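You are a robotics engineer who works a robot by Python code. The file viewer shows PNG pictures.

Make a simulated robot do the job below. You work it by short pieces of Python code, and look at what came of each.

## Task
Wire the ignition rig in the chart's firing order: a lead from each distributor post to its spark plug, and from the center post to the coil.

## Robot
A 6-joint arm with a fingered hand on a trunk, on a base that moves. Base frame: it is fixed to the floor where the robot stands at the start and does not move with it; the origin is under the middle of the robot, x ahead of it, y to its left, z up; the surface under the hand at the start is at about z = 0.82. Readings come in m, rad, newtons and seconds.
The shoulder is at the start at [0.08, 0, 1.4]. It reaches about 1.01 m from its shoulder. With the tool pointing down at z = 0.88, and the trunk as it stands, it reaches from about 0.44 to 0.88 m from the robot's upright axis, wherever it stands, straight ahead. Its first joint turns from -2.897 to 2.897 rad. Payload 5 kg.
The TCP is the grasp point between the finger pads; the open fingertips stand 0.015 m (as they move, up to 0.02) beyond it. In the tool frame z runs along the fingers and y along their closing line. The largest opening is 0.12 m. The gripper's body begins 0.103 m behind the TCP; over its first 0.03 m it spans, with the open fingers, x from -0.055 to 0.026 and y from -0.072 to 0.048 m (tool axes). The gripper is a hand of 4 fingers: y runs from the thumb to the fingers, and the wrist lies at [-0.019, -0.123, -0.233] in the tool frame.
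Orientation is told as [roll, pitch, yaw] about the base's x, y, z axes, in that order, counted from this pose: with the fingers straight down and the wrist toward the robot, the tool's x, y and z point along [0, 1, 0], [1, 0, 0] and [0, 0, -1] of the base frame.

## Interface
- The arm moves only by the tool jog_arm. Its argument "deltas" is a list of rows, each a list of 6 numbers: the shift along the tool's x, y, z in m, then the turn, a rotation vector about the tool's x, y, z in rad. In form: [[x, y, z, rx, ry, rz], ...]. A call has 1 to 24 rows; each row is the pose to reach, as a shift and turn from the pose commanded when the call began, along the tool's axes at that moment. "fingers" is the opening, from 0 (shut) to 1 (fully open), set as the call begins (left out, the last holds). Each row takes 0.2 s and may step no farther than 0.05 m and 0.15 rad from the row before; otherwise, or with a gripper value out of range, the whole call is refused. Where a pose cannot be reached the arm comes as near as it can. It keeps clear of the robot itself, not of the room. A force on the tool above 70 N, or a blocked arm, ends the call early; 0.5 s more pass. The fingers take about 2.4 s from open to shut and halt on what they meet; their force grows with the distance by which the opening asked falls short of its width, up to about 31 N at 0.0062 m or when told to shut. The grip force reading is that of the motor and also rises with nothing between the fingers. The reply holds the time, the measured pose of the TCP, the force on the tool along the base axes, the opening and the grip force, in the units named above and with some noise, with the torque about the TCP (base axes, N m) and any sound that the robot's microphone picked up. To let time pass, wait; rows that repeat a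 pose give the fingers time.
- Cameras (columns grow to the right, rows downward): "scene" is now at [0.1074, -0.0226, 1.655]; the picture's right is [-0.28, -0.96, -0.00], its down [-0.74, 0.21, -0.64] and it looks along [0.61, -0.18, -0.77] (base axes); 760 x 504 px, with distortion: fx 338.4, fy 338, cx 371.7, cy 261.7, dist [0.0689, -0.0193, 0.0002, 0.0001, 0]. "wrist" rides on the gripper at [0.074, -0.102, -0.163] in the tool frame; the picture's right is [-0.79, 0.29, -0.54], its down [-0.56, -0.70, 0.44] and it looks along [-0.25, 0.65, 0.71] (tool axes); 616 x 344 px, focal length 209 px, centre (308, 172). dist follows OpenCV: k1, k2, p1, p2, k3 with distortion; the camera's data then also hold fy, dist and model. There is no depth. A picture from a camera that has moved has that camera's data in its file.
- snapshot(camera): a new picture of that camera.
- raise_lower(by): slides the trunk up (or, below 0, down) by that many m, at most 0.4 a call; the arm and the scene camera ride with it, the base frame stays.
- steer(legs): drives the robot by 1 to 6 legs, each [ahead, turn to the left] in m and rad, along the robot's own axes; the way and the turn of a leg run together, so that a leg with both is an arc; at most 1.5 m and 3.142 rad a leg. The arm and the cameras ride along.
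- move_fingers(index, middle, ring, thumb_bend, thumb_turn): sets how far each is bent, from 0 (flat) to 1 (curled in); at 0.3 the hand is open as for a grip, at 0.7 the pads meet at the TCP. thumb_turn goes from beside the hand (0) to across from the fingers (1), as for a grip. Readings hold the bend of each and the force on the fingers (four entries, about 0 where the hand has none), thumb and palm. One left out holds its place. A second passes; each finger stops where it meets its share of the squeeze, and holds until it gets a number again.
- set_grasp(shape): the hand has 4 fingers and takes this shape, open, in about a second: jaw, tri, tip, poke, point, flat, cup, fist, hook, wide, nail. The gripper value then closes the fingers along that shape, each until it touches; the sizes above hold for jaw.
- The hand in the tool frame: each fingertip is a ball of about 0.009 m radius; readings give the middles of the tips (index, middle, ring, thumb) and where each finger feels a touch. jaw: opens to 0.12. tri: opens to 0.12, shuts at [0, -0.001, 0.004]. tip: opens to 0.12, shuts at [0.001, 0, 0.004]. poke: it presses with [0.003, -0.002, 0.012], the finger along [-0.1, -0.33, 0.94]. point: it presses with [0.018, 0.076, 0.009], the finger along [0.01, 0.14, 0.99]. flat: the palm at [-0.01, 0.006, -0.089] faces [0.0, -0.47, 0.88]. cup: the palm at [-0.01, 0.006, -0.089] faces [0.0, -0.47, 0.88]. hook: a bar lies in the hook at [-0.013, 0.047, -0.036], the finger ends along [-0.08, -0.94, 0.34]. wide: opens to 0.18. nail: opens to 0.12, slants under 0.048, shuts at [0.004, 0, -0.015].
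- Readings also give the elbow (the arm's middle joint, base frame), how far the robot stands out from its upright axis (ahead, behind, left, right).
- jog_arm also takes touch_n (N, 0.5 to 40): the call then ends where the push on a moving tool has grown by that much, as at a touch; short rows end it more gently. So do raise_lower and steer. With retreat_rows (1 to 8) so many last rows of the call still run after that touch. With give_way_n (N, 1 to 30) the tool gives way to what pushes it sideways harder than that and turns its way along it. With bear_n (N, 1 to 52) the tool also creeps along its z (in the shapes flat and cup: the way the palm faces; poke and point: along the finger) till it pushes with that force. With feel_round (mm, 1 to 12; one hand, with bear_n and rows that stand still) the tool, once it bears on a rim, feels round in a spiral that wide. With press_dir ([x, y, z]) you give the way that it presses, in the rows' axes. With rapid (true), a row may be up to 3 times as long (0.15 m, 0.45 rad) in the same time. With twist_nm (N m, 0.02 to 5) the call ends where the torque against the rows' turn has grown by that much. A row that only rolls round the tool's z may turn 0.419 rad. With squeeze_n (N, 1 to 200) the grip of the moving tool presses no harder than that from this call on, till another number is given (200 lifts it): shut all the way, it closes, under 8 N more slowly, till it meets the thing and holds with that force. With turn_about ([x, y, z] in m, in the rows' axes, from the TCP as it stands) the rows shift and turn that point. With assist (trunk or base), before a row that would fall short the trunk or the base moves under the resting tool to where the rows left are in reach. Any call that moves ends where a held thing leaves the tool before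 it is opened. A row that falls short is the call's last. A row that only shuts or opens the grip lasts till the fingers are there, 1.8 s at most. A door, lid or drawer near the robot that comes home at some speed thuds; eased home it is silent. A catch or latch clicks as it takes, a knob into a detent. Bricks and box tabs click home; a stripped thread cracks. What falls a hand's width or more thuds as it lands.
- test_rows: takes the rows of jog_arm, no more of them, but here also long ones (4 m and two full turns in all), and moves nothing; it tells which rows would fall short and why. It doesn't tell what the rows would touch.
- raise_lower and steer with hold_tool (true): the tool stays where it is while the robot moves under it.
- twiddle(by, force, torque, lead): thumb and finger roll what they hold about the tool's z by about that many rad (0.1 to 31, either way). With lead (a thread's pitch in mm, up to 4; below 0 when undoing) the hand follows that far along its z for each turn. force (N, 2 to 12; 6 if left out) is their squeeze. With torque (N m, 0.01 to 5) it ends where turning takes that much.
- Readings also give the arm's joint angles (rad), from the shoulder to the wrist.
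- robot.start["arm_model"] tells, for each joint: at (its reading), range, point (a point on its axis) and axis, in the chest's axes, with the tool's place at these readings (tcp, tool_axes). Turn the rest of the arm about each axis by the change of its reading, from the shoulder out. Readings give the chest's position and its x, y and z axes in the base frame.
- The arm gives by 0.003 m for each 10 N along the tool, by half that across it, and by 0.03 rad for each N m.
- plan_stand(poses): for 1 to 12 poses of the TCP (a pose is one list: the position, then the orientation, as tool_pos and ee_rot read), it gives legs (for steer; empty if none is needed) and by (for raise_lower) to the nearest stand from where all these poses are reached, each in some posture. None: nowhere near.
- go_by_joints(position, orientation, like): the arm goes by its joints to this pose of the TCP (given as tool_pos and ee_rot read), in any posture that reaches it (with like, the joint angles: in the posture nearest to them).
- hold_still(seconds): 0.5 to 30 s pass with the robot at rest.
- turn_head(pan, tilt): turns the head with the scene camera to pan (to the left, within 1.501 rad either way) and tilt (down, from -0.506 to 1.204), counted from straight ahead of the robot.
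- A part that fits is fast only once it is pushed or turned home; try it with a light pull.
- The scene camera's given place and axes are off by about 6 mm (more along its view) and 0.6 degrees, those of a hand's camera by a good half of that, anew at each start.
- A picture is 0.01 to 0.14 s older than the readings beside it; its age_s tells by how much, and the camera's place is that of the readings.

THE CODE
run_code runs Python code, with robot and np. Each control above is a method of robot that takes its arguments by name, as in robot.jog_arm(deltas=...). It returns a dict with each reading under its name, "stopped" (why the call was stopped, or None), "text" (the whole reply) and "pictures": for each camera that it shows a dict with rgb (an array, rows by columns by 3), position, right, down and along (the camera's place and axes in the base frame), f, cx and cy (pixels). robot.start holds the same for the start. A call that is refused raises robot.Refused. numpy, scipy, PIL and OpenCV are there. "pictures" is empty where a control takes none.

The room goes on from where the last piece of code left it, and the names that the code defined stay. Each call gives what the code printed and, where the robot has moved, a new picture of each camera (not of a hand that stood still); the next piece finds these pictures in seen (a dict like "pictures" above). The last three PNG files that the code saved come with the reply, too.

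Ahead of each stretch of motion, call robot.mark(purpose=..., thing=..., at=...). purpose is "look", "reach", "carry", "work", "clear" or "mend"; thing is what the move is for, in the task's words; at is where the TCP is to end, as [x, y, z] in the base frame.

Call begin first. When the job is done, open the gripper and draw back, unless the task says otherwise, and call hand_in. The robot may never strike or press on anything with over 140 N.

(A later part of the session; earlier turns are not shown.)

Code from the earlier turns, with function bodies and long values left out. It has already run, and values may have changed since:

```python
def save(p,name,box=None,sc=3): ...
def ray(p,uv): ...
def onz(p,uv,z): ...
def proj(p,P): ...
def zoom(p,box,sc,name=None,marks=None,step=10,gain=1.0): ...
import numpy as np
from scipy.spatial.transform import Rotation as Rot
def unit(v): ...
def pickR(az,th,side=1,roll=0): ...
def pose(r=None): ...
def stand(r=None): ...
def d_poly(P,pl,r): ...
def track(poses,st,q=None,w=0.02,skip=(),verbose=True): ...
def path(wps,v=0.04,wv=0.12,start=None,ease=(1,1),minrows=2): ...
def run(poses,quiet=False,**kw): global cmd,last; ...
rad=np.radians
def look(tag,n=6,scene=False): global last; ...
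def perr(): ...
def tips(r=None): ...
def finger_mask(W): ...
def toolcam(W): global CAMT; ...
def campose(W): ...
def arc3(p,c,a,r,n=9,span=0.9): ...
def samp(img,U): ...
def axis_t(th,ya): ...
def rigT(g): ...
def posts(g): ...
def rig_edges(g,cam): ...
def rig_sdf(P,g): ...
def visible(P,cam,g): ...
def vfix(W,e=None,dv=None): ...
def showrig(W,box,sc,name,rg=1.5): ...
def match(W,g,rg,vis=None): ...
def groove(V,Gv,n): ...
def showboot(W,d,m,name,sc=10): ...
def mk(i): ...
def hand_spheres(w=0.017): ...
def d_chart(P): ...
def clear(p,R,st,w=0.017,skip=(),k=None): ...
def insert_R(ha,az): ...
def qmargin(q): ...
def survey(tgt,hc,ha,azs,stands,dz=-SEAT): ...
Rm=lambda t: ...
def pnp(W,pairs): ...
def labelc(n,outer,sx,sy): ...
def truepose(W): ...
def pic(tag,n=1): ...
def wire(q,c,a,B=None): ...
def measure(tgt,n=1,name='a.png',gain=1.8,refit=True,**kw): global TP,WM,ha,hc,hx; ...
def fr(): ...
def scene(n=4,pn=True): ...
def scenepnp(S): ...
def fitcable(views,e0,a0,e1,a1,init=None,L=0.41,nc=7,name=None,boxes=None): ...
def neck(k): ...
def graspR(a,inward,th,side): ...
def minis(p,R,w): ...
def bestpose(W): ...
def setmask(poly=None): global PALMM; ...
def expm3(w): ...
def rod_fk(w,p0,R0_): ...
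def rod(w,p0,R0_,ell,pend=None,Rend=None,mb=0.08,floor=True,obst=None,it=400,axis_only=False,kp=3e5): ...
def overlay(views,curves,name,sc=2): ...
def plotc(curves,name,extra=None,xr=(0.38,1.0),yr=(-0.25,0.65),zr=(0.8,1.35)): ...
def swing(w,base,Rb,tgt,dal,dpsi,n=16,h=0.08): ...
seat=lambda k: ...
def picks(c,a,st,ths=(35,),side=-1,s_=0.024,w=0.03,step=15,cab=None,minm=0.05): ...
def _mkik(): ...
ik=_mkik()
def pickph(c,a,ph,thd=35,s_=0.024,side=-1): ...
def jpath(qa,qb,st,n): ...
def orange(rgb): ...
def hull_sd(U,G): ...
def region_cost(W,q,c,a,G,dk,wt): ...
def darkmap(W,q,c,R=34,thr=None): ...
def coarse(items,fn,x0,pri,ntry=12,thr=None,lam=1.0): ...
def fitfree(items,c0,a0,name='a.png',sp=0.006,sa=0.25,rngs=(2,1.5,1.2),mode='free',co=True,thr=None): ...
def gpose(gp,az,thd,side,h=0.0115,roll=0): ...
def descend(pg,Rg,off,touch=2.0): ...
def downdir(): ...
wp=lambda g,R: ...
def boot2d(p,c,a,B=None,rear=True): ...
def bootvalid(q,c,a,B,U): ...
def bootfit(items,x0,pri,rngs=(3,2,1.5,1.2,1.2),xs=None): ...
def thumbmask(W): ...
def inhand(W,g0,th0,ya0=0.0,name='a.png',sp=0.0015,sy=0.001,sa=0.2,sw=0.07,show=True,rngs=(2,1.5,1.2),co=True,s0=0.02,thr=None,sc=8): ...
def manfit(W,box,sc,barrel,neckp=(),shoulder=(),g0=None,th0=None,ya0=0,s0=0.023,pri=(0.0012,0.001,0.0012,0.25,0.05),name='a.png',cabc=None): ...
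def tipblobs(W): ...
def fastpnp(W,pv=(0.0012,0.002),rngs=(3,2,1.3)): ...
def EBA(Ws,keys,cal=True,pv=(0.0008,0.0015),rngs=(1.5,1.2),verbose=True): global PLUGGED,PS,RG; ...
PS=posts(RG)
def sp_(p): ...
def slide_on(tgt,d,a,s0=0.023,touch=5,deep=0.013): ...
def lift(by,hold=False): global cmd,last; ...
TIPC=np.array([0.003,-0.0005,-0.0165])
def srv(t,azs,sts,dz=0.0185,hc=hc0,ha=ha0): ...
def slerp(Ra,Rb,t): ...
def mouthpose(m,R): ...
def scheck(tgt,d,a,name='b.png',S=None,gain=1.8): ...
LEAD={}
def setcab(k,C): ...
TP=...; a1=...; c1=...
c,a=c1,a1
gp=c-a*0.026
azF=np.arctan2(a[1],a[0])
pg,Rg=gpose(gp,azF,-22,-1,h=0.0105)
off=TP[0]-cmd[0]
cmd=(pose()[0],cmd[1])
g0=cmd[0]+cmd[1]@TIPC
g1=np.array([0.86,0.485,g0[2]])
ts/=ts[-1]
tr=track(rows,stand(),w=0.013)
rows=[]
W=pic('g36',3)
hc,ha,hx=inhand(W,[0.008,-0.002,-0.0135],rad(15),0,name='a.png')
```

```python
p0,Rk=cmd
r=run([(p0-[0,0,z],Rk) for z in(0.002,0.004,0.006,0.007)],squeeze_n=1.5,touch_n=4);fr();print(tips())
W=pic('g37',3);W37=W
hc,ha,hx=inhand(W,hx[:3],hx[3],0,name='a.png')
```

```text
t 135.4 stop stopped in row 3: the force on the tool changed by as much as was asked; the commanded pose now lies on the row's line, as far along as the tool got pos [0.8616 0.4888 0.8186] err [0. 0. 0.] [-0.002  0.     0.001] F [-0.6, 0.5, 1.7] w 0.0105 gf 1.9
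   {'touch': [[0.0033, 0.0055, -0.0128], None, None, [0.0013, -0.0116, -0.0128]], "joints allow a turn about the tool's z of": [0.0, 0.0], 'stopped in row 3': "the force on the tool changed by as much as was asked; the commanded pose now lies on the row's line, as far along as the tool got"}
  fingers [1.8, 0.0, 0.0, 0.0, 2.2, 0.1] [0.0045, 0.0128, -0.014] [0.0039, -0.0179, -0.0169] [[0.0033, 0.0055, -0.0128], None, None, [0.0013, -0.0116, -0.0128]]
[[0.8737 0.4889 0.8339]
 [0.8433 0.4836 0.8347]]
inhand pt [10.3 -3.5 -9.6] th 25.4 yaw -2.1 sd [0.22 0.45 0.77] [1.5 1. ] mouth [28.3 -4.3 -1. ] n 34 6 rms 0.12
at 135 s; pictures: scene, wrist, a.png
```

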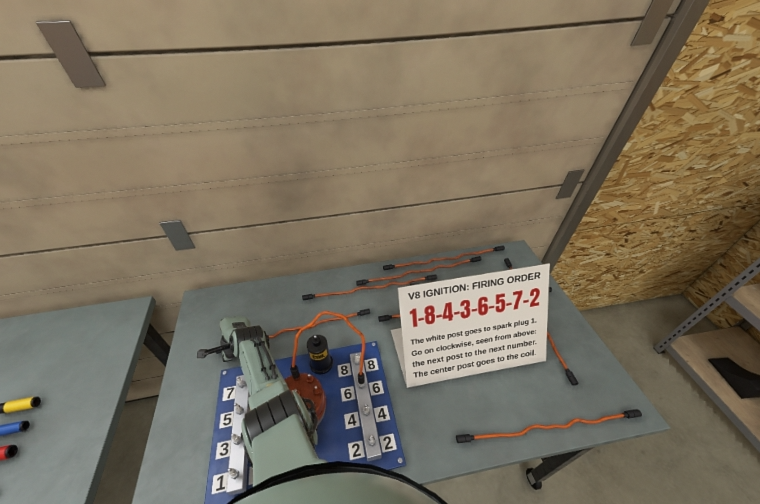

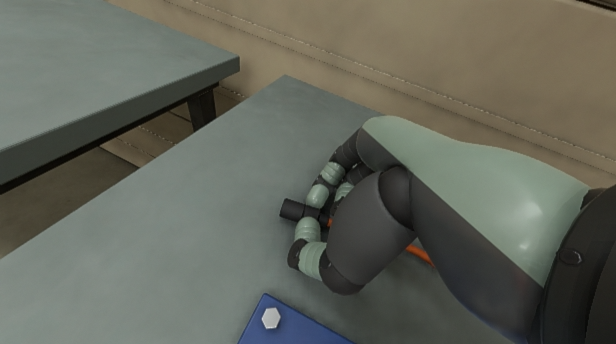

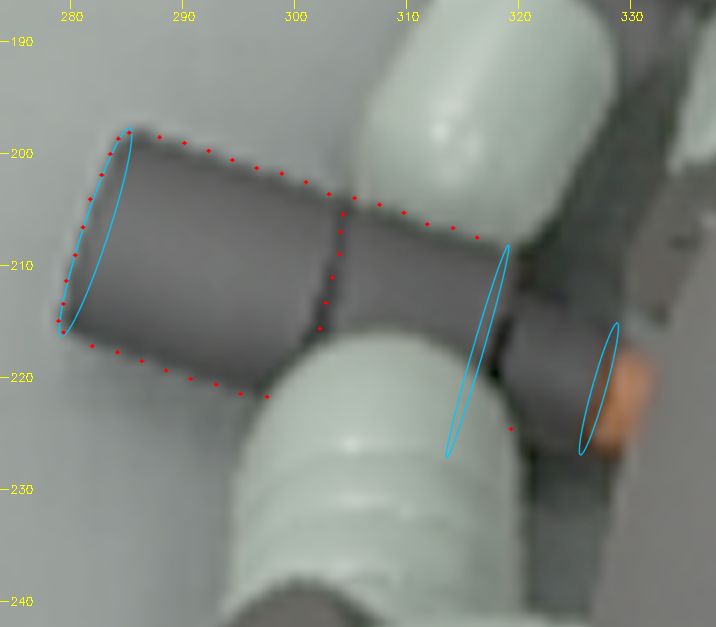

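```python
TP,n=bestpose(W37);c=TP[0]+TP[1]@hc;a=TP[1]@ha;a=unit([a[0],a[1],0]);print(c,a)
azF=np.arctan2(a[1],a[0]);gp=c-a*0.0265
pg,Rg=gpose(gp,azF,21,-1,h=0.0105,roll=rad(-2));off=TP[0]-cmd[0];print((pg-off-cmd[0])*1000)
robot.mark(purpose="mend",thing="grip on the lead's boot",at=list(map(float,pg)))
r=run([cmd,cmd,(pg-off+[0,0,0.002],Rg),(pg-off,Rg),(pg-off-[0,0,0.002],Rg),(pg-off-[0,0,0.004],Rg)],fingers=0.2,touch_n=2.5);fr();print(tips())
r=run([cmd]*3,fingers=0,squeeze_n=8,bear_n=2.5,press_dir=downdir());fr();print(tips())
cmd=(pose()[0],cmd[1])
W=pic('g38',3);W38=W
hc,ha,hx=inhand(W,[0.009,-0.002,-0.013],rad(21),0,name='a.png')
```

```text
[0.8541 0.514  0.8306] [-0.1537  0.9881  0.    ]
[-3.2451  1.9819 -4.4758]
t 137.7 stop stopped in row 5: the force on the tool changed by as much as was asked; the commanded pose now lies on the row's line, as far along as the tool got pos [0.8592 0.491  0.8151] err [0. 0. 0.] [0. 0. 0.] F [0.2, -0.3, 0.9] w 0.0243 gf 0.0
   {'touch': [None, None, None, [-0.0028, -0.0247, -0.0064]], "joints allow a turn about the tool's z of": [0.0, 0.0], 'stopped in row 5': "the force on the tool changed by as much as was asked; the commanded pose now lies on the row's line, as far along as the tool got"}
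  fingers [0.1, 0.0, 0.0, 0.0, 0.9, 0.1] [0.0033, 0.0212, -0.0147] [0.0034, -0.0215, -0.0172] [None, None, None, [-0.0028, -0.0247, -0.0064]]
[[0.88   0.492  0.8307]
 [0.8379 0.4846 0.8317]]
t 139.9 stop None pos [0.8584 0.4913 0.8148] err [-0.8  0.3 -0.3] [0.002 0.    0.   ] F [-1.1, 0.0, 3.8] w 0.0108 gf 7.9
   {'mean force': [-0.4, -0.14, 3.46], 'touch': [[0.0051, 0.0063, -0.0152], None, None, [0.0022, -0.013, -0.0158]], "joints allow a turn about the tool's z of": [0.0, 0.0]}
  fingers [7.0, 0.1, 0.0, 0.0, 9.3, 0.0] [0.0052, 0.0123, -0.0152] [0.0035, -0.0179, -0.0163] [[0.0051, 0.0063, -0.0152], None, None, [0.0022, -0.013, -0.0158]]
[[0.8702 0.4925 0.8312]
 [0.8406 0.4858 0.8307]]
inhand pt [  9.4  -3.4 -13.9] th 23.4 yaw -2.1 sd [0.23 0.45 0.73] [1.5 1. ] mouth [27.7 -4.1 -5.9] n 34 6 rms 0.10
at 140 s; pictures: scene, wrist, a.png
```

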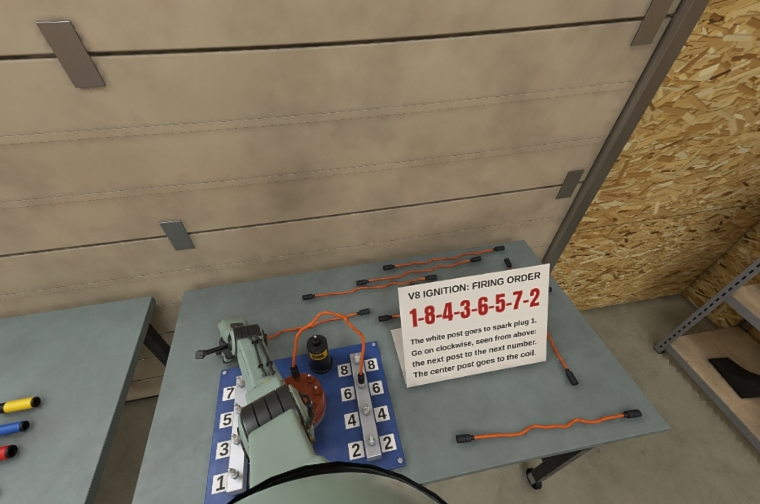

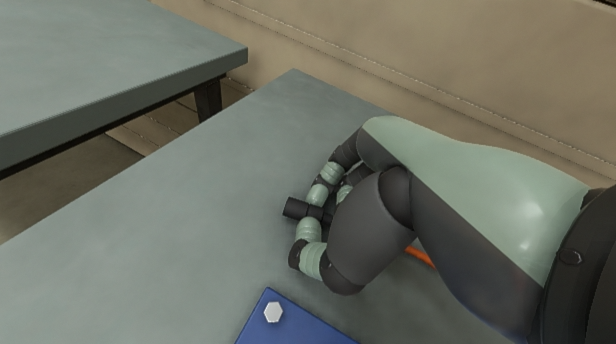

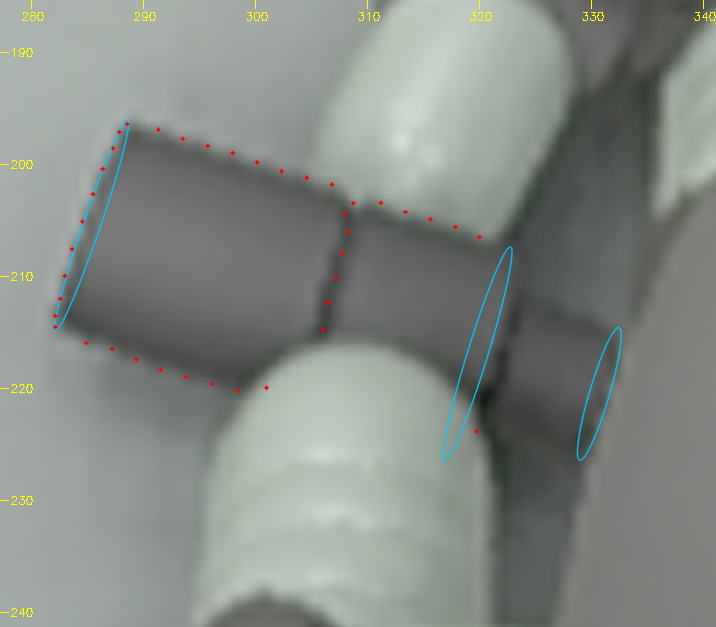

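```python
p0,Rp=cmd
Ri=insert_R(axis_t(hx[3]-0.02,0),rad(-73));t=PS['C']
wps=[(p0+[-0.003,0.004,0.035],Rp),mouthpose([0.82,0.61,0.99],slerp(Rp,Ri,0.05)),mouthpose([0.775,0.645,1.11],slerp(Rp,Ri,0.28)),mouthpose([0.705,0.50,1.15],slerp(Rp,Ri,0.65)),mouthpose([0.635,0.335,1.09],slerp(Rp,Ri,0.95))]
rows=path(wps,v=0.036,wv=0.13)
tr=track(rows,stand(),w=0.013)
rows2=path([mouthpose(t+[0,0.004,0.035],Ri),mouthpose(t+[0,0,0.007],Ri)],start=rows[-1],v=0.03)
tr2=track(rows2,stand(),q=tr['q'],w=0.013)
print(np.round(tr['qs'],2)[::3])
```

```text
rows 22 joint margin 0.21 (15, 5) max dq 0.15 end q [-0.9   0.1   0.    1.99 -1.2  -1.66 -0.22] 
 clear [(0.016, 'table', 'thumb', 0), (0.0226, 'board', 'thumb', 0), (0.0305, 'cab_b', 'fore', 0), (0.0431, 'rig', 'fore', 0), (0.0756, 'table2', 'itip', 5), (0.2512, 'door', 'index', 0)]
rows 7 joint margin 0.14 (6, 1) max dq 0.06 end q [-0.84 -0.13  0.    1.91 -1.24 -1.5  -0.01] 
 clear [(0.0096, 'cab_b', 'index', 6), (0.0128, 'rig', 'index', 6), (0.1656, 'board', 'cam', 6), (0.1723, 'table', 'cam', 6), (0.2377, 'table2', 'cam', 0), (0.2945, 'chart', 'itip', 6)]
[[-0.37  0.57  0.    0.69  0.3  -0.53  0.12]
 [-0.45  0.5   0.    1.06  0.12 -0.81  0.36]
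 [-0.59  0.54  0.    1.24 -0.07 -1.06  0.51]
 [-0.73  0.65  0.    1.38 -0.32 -1.42  0.49]
 [-0.84  0.65  0.    1.54 -0.63 -1.69  0.26]
 [-0.87  0.51  0.    1.77 -0.89 -1.79 -0.04]
 [-0.89  0.28  0.    1.94 -1.1  -1.74 -0.22]
 [-0.9   0.1   0.    1.99 -1.2  -1.66 -0.22]]
at 140 s; pictures: none, as the robot has not moved
```

```python
robot.mark(purpose="carry",thing="lead to the distributor's centre post",at=list(map(float,rows2[-1][0])))
r=run(rows,squeeze_n=16);fr()
W=pic('c39',2);W39=W;print(bestpose(W)[1])
hc,ha,hx=inhand(W,hx[:3],hx[3],hx[4],name='a.png')
S=scene();scenepnp(S);S39=S;save(S,'b.png',box=(130,230,480,480),sc=4)
```

```text
t 144.7 stop None pos [0.645  0.3167 1.1097] err [ 1.1 -2.5 -2.4] [ 0.003 -0.005  0.007] F [0.6, -0.6, -1.1] w 0.0078 gf 6.9
   {'touch': [[0.0038, 0.0048, -0.0131], None, None, [0.0035, -0.0107, -0.0155]], "joints allow a turn about the tool's z of": [1.222, -0.873]}
  fingers [7.1, 0.0, 0.0, 0.0, 6.7, 0.0] [0.0044, 0.0108, -0.0144] [0.0033, -0.0166, -0.0174] [[0.0038, 0.0048, -0.0131], None, None, [0.0035, -0.0107, -0.0155]]
202
inhand pt [  9.9  -2.2 -14.4] th -14.8 yaw -3.1 sd [0.21 0.32 0.47] [0.5 0.4] mouth [ 29.2  -3.2 -19.5] n 47 5 rms 0.09
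at 146 s; pictures: scene, wrist, a.png, b.png
```

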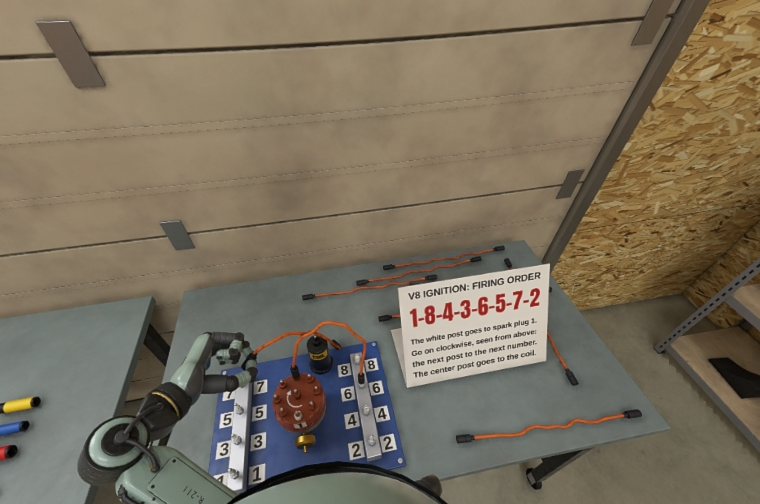

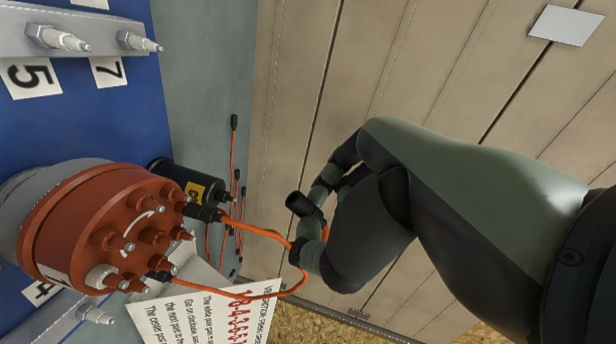

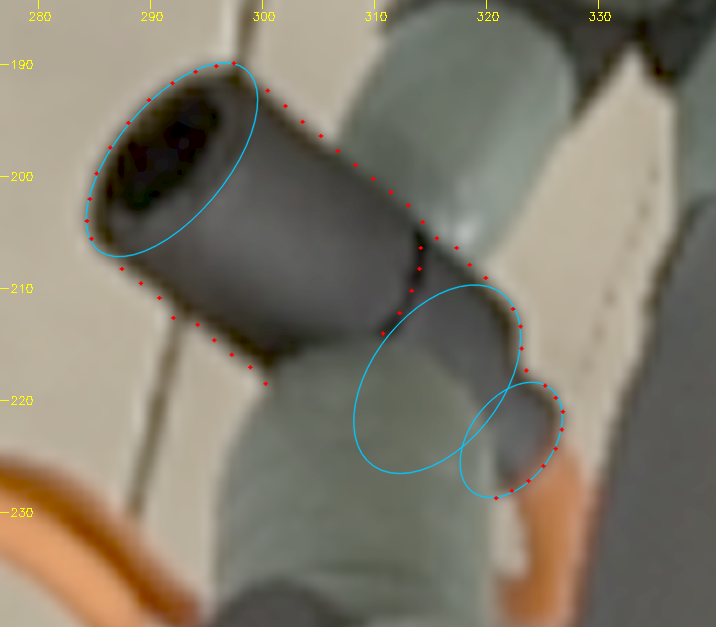

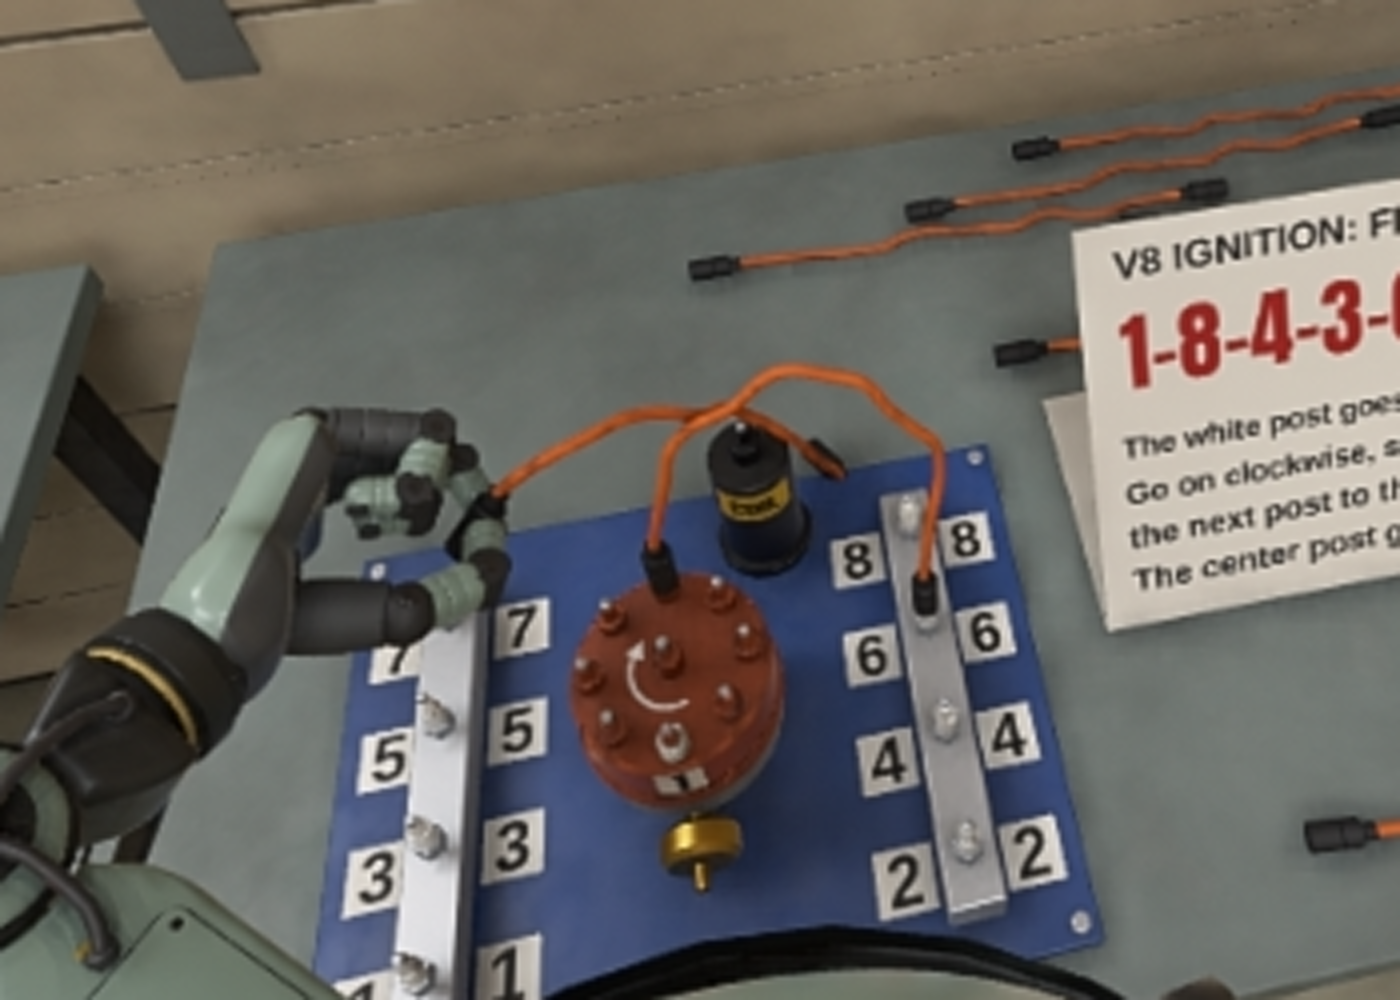

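```python
W=look('c40',6);W40=W;print(bestpose(W)[1]);TP=truepose(W)
hc,ha,hx=inhand(W,hx[:3],hx[3],hx[4],name=None)
rs=[robot.snapshot(camera='wrist') for i in range(6)]
print([k for k in rs[0]]); print([x.get('gripper_width') for x in rs],[x.get('grasp_force') for x in rs]); 
if 'wrist_force' in rs[0]: print(np.mean([x['wrist_force'] for x in rs],0),np.mean([x['ft_torque'] for x in rs],0))
S=scene(6);scenepnp(S);S40=S
zoom(S,(290,320,360,365),14,'a.png',gain=1.4);zoom(W,(150,140,330,330),5,'b.png',gain=1.4)
m=TP[0]+TP[1]@hc;a=TP[1]@ha;print(m,a)
q=vfix(S)
for z in(0.83,0.85,0.88,0.91): print(z,onz(q,(340.5,348.5),z),proj(vfix(W),onz(q,(340.5,348.5),z)))
```

```text
199
inhand pt [  9.9  -2.1 -14.4] th -15.5 yaw -2.5 sd [0.21 0.32 0.46] [0.5 0.4] mouth [ 29.1  -2.9 -19.7] n 46 5 rms 0.10
['stopped', 'text', 'taken', 'pictures']
[None, None, None, None, None, None] [None, None, None, None, None, None]
[0.6333 0.349  1.0929] [-0.2259  0.6299 -0.7431]
0.83 [0.7838 0.1469 0.83  ] [176.7442 190.2384]
0.85 [0.7725 0.1469 0.85  ] [181.3873 196.3531]
0.88 [0.7554 0.147  0.88  ] [188.8408 206.1686]
0.91 [0.7383 0.1471 0.91  ] [196.9493 216.847 ]
at 146 s; pictures: a.png, b.png
```

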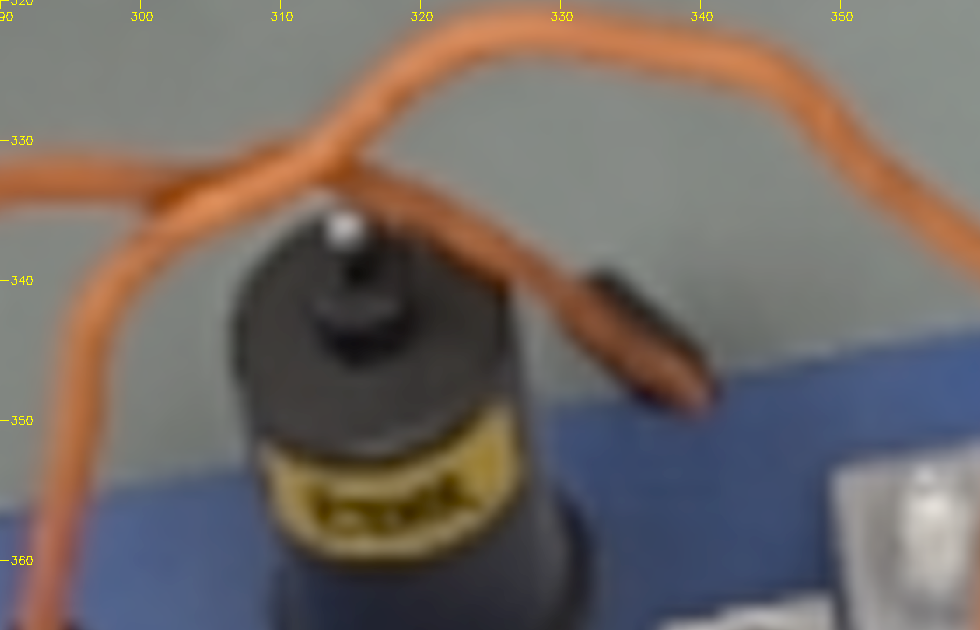

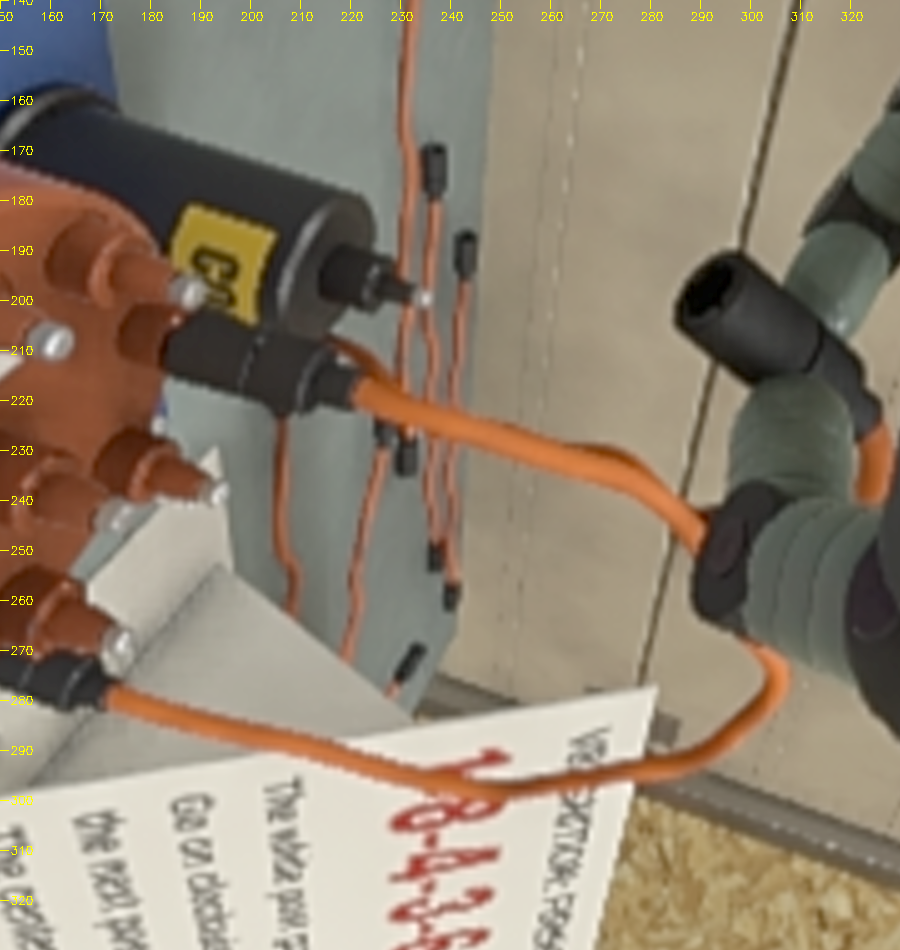

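```python
qw=vfix(W);qs=vfix(S)
# epipolar intersections: for scene points along the cable find where the ray meets the wrist-image curve
wc=np.array([[325,236],[310,244],[292,243],[276,229],[268,227],[250,224],[236,219],[226,213],[217,208],[200,203],[180,196]],float)
for u in [(262,346),(270,341),(280,335),(290,333),(300,333.5),(310,331.5),(318,334),(325,338),(332,343),(339,348)]:
    r_=ray(qs,u)[0];Ls=np.linspace(0.6,1.15,1100);P=qs['position']+Ls[:,None]*r_;U=proj(qw,P)
    dd=d_poly(np.c_[U,np.zeros(len(U))],np.c_[wc,np.zeros(len(wc))],0);i=dd.argmin();print(u,np.round(P[i],3),np.round(U[i]),round(dd[i],1))
```

```text
(262, 346) [0.65  0.305 1.134] [328. 234.] 3.6
(270, 341) [0.659 0.289 1.132] [324. 236.] 0.2
(280, 335) [0.671 0.269 1.129] [319. 239.] 0.1
(290, 333) [0.677 0.25  1.122] [310. 244.] 0.1
(300, 333.5) [0.685 0.231 1.101] [294. 243.] 0.0
(310, 331.5) [0.713 0.213 1.059] [271. 228.] 0.1
(318, 334) [0.722 0.197 1.028] [254. 225.] 0.0
(325, 338) [0.734 0.183 0.984] [233. 217.] 0.0
(332, 343) [0.754 0.168 0.92 ] [207. 205.] 0.0
(339, 348) [0.768 0.151 0.861] [185. 198.] 0.0
at 146 s; pictures: none, as the robot has not moved
```

```python
p0,Rk=cmd
def Rins(azd,tilt): return insert_R(axis_t(rad(tilt),0),rad(azd))
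wps=[(p0+[0.012,0.008,0.10],Rins(-66,24)),([0.68,0.36,1.27],Rins(-58,20)),([0.715,0.44,1.25],Rins(-42,14)),([0.71,0.43,1.15],Rins(-42,10)),([0.665,0.36,1.09],Rins(-55,6))]
rows=path(wps,v=0.03,wv=0.1)
tr=track(rows,stand(),w=0.013);print(np.round(tr['qs'],2)[::2])
for tl in(10,5,0,-5,-10):
  for az in (-65,-73,-80):
    R=Rins(az,tl);p=PS['C']+[0,0,0.011]-R@np.array([0.0035,-0.002,-0.013]);k=ik(p,R,stand(),False);print(tl,az,round(qmargin(k[0][0]),2),clear(p,R,stand(),0.013)[:2])
```

```text
rows 18 joint margin 0.26 (17, 1) max dq 0.10 end q [-0.97 -0.01  0.    1.82 -1.42 -1.31 -0.2 ] 
 clear [(0.0912, 'cab_b', 'itip', 0), (0.1054, 'rig', 'thumb', 17), (0.1837, 'board', 'cam', 17), (0.1904, 'table', 'cam', 17), (0.2068, 'table2', 'wrist', 17), (0.3703, 'chart', 'itip', 0)]
[[-0.9   0.1   0.    2.02 -1.2  -1.67 -0.26]
 [-0.9   0.15  0.    2.12 -1.2  -1.67 -0.42]
 [-0.9   0.22  0.    2.2  -1.18 -1.66 -0.62]
 [-0.91  0.29  0.    2.2  -1.14 -1.59 -0.75]
 [-0.93  0.28  0.    2.13 -1.05 -1.43 -0.76]
 [-0.93  0.19  0.    2.05 -1.05 -1.25 -0.68]
 [-0.93  0.11  0.    1.95 -1.15 -1.16 -0.51]
 [-0.95  0.04  0.    1.86 -1.29 -1.18 -0.33]
 [-0.97 -0.01  0.    1.82 -1.4  -1.29 -0.22]]
10 -65 0.08 [(0.0077, 'rig', 'ttip'), (0.0214, 'cab_b', 'index')]
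10 -73 0.16 [(0.0074, 'rig', 'index'), (0.0171, 'cab_b', 'index')]
10 -80 0.24 [(0.0035, 'rig', 'index'), (0.0137, 'cab_b', 'index')]
5 -65 0.09 [(0.0074, 'rig', 'ttip'), (0.0217, 'cab_b', 'index')]
5 -73 0.18 [(0.0071, 'rig', 'index'), (0.0175, 'cab_b', 'index')]
5 -80 0.25 [(0.0031, 'rig', 'index'), (0.0141, 'cab_b', 'index')]
0 -65 0.1 [(0.0068, 'rig', 'thumb'), (0.022, 'cab_b', 'index')]
0 -73 0.19 [(0.0063, 'rig', 'thumb'), (0.0179, 'cab_b', 'index')]
0 -80 0.26 [(0.0027, 'rig', 'index'), (0.0146, 'cab_b', 'index')]
-5 -65 0.11 [(0.0047, 'rig', 'thumb'), (0.0222, 'cab_b', 'index')]
-5 -73 0.2 [(0.0029, 'rig', 'thumb'), (0.0182, 'cab_b', 'index')]
-5 -80 0.28 [(0.0016, 'rig', 'thumb'), (0.015, 'cab_b', 'index')]
-10 -65 0.13 [(0.0022, 'rig', 'thumb'), (0.0223, 'cab_b', 'index')]
-10 -73 0.21 [(-0.0002, 'rig', 'thumb'), (0.0185, 'cab_b', 'index')]
-10 -80 0.29 [(-0.0018, 'rig', 'thumb'), (0.0153, 'cab_b', 'index')]
at 146 s; pictures: none, as the robot has not moved
```

```python
r=run(rows,squeeze_n=25);fr()
r=robot.hold_still(seconds=0.5);last=r
W=look('c41',2);W41=W;print(bestpose(W)[1])
hc,ha,hx=inhand(W,hx[:3],hx[3],hx[4],name='a.png')
S=scene();scenepnp(S);S41=S;save(S,'b.png',box=(130,230,480,480),sc=4)
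```

```text
t 149.6 stop None pos [0.6648 0.3619 1.0895] err [-0.2  1.9 -0.5] [-0.001 -0.003  0.004] F [-0.6, 1.1, -1.3] w 0.0059 gf 24.4
   {'touch': [[0.0042, 0.0067, -0.0127], None, None, [0.0026, -0.0091, -0.015]], "joints allow a turn about the tool's z of": [1.571, -1.396]}
  fingers [25.2, 0.0, 0.0, 0.0, 24.0, 0.1] [0.0048, 0.0115, -0.0136] [0.0024, -0.0151, -0.017] [[0.0042, 0.0067, -0.0127], None, None, [0.0026, -0.0091, -0.015]]
114
inhand pt [  9.7  -1.7 -14.8] th -13.5 yaw -3.6 sd [0.21 0.33 0.47] [0.6 0.4] mouth [ 29.1  -3.  -19.4] n 45 5 rms 0.10
at 151 s; pictures: scene, wrist, a.png, b.png
```

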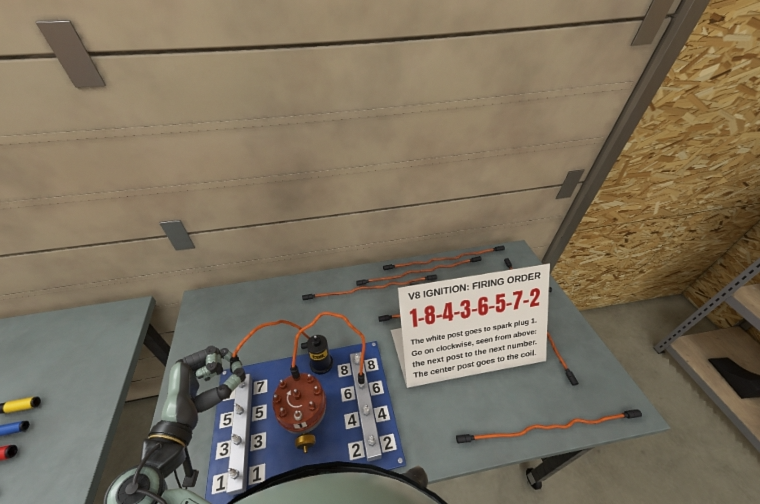

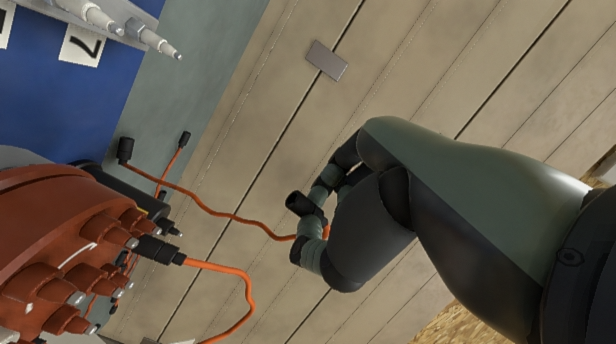

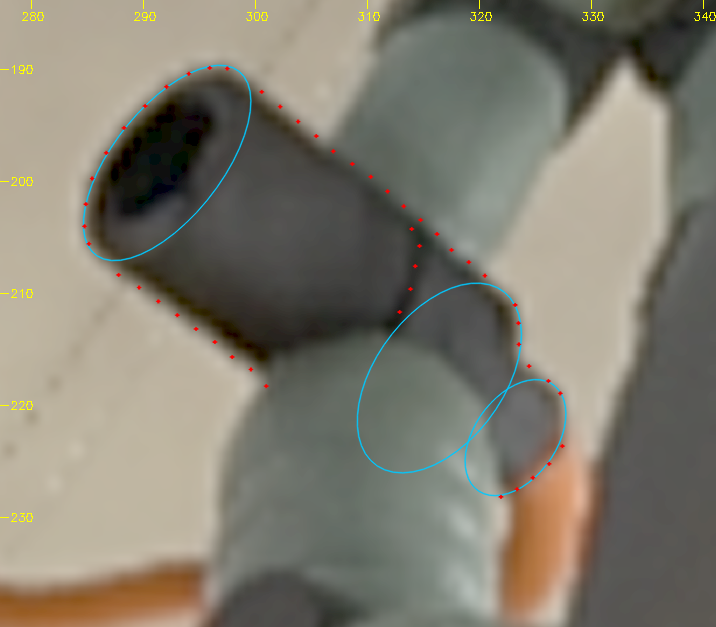

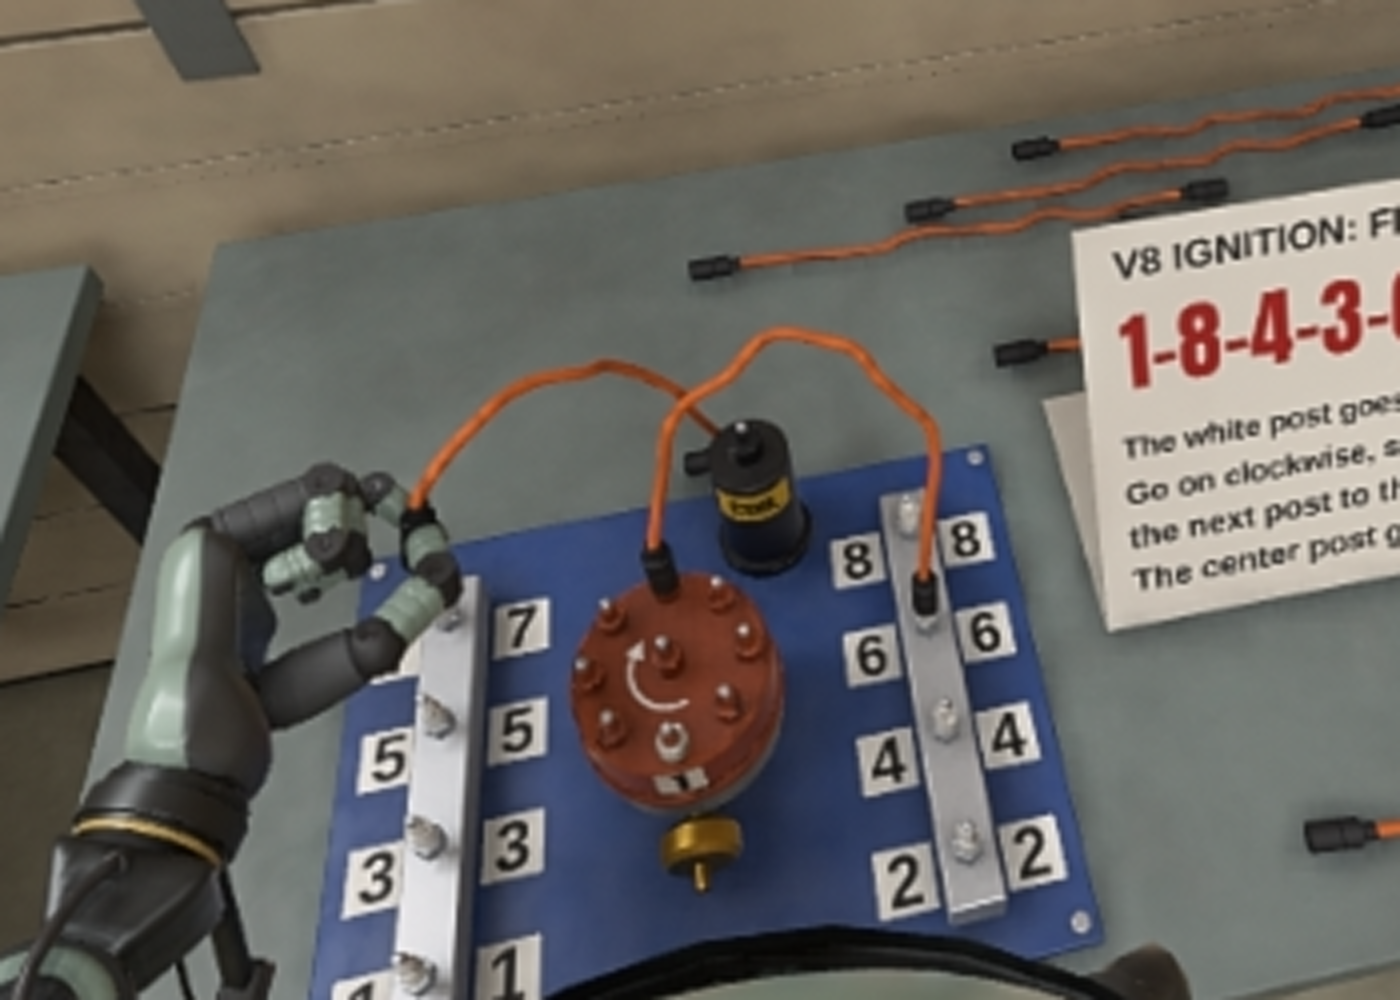

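```python
p0,Rk=cmd
Ri=Rins(-72,0);t=PS['C']
wps=[([0.685,0.43,1.15],Rins(-48,6)),([0.72,0.565,1.15],Rins(-33,6)),([0.725,0.59,1.06],Rins(-30,6)),([0.69,0.50,1.035],Rins(-36,4)),([0.64,0.36,1.05],Rins(-52,2)),mouthpose(t+[0.002,0.02,0.035],Rins(-68,0))]
rows=path(wps,v=0.028,wv=0.1)
tr=track(rows,stand(),w=0.013);print(np.round(tr['qs'],2)[::4])
if tr['margin']>0.08 and tr['worst'][0][0]>0.008:
    r=run(rows);fr()
    d,a=measure('C',2)
    S=scene();scenepnp(S);S42=S;save(S,'b.png',box=(130,230,480,480),sc=4)
```

```text
rows 27 joint margin 0.15 (25, 1) max dq 0.09 end q [-0.93 -0.12  0.    1.75 -1.56 -1.47 -0.06] 
 clear [(0.0296, 'cab_b', 'index', 26), (0.0415, 'rig', 'index', 26), (0.0747, 'table2', 'cam', 12), (0.122, 'board', 'cam', 17), (0.1286, 'table', 'cam', 17), (0.314, 'chart', 'ttip', 26)]
[[-0.98 -0.    0.    1.83 -1.41 -1.31 -0.23]
 [-1.02  0.12  0.    1.84 -1.34 -1.25 -0.38]
 [-1.05  0.25  0.    1.67 -1.27 -1.08 -0.38]
 [-1.06  0.28  0.    1.37 -1.4  -0.94 -0.1 ]
 [-1.06  0.11  0.    1.5  -1.49 -1.04 -0.03]
 [-1.05 -0.04  0.    1.68 -1.51 -1.22 -0.06]
 [-0.97 -0.11  0.    1.75 -1.55 -1.42 -0.06]]
t 157.2 stop None pos [0.6222 0.268  1.0511] err [-0.5  1.5 -1.8] [-0.001 -0.001  0.002] F [0.5, 0.7, -0.2] w 0.0066 gf 25.7
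   {'touch': [[0.0041, 0.0067, -0.0135], None, None, [0.0039, -0.0103, -0.0152]], "joints allow a turn about the tool's z of": [1.222, -1.396]}
  fingers [24.9, 0.0, 0.1, 0.0, 24.1, 0.0] [0.0049, 0.0115, -0.0142] [0.0039, -0.0146, -0.0165] [[0.0041, 0.0067, -0.0135], None, None, [0.0039, -0.0103, -0.0152]]
inhand pt [ 10.   -1.5 -14.7] th -14.1 yaw -2.1 sd [0.21 0.33 0.46] [0.5 0.4] mouth [ 29.4  -2.2 -19.5] n 46 5 rms 0.07
pnp 78 0.38 true-cmd [ 0.1  3.1 -1.3] | mouth-tip mm [ 2.7 23.3 33.4] axis [-0.13  0.21 -0.97] tilt 14.0
at 157 s; pictures: scene, wrist, a.png, b.png
```

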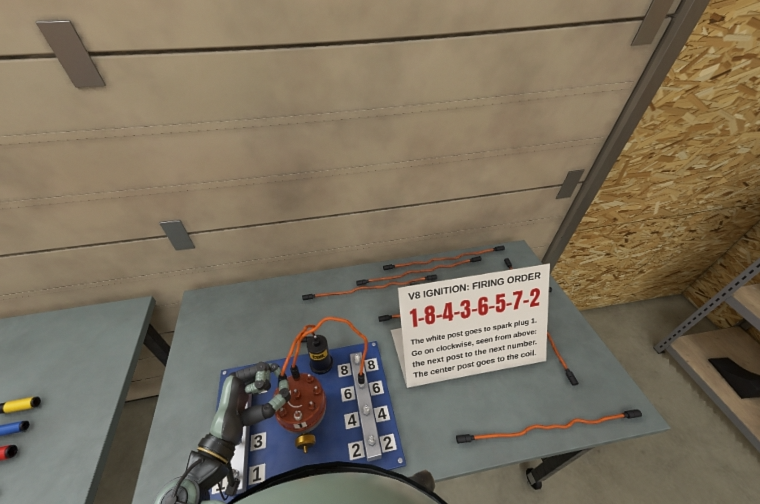

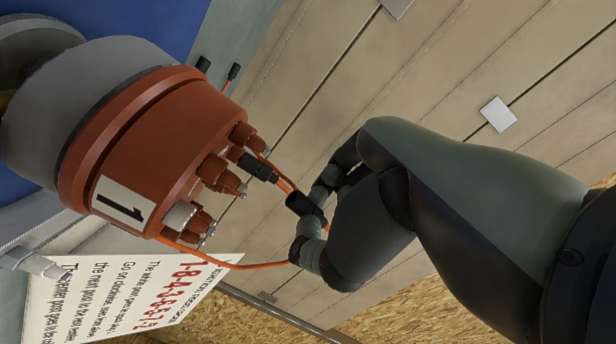

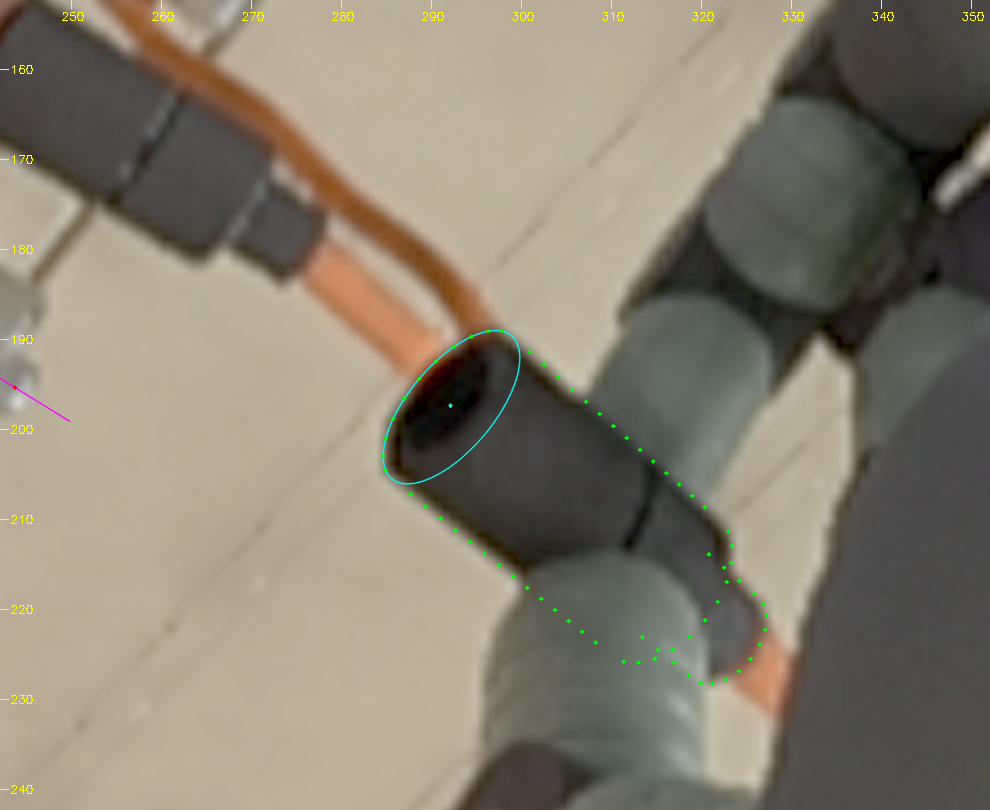

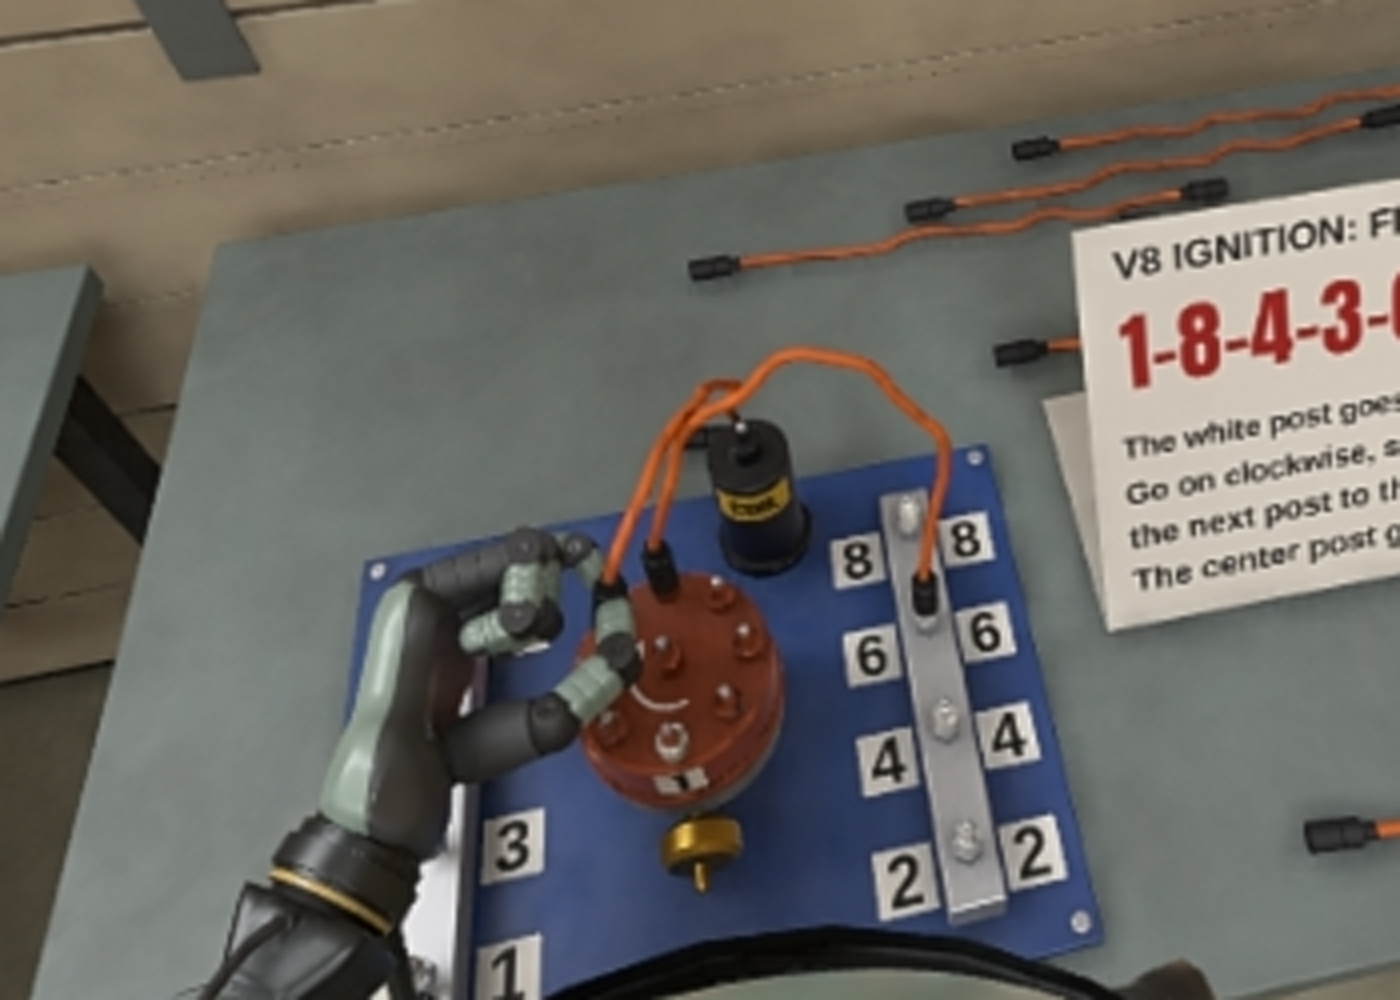

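```python
Ri=Rins(-72,-2);off=TP[0]-cmd[0]
p1,_=mouthpose(t+[0,0,0.006],Ri);p1=p1-off*0.7
rows=path([(p1+[0,0.002,0.012],Ri),(p1,Ri)],v=0.02)
tr=track(rows,stand(),w=0.013)
r=run(rows);fr()
d,a=measure('C',3);S=scheck('C',d,a)
```

```text
rows 4 joint margin 0.16 (2, 1) max dq 0.04 end q [-0.9  -0.11  0.    1.63 -1.6  -1.5   0.03] 
 clear [(0.0061, 'cab_b', 'index', 3), (0.0087, 'rig', 'index', 3), (0.0947, 'board', 'cam', 3), (0.1014, 'table', 'cam', 3), (0.1954, 'table2', 'wrist', 3), (0.2895, 'chart', 'itip', 3)]
t 158.5 stop None pos [0.6192 0.2459 1.0242] err [ 0.7  1.6 -1.6] [-0.006 -0.005  0.002] F [0.2, 0.5, -0.2] w 0.0067 gf 10.8
   {'touch': [[0.0041, 0.0061, -0.0143], None, None, [0.0037, -0.0115, -0.0153]], "joints allow a turn about the tool's z of": [1.047, -1.396]}
  fingers [11.9, 0.0, 0.0, 0.1, 11.5, 0.0] [0.005, 0.011, -0.014] [0.0035, -0.0158, -0.017] [[0.0041, 0.0061, -0.0143], None, None, [0.0037, -0.0115, -0.0153]]
inhand pt [  9.6  -1.9 -14.1] th -15.2 yaw -4.3 sd [0.24 0.34 0.51] [0.5 0.4] mouth [ 28.8  -3.3 -19.4] n 41 6 rms 0.09
pnp 66 0.48 true-cmd [ 0.7  3.2 -0.7] | mouth-tip mm [-0.3  0.3  6.5] axis [-0.14  0.18 -0.97] tilt 13.3
scene pnp (307, 0.137569289794541)
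at 162 s; pictures: scene, wrist, a.png, b.png
```

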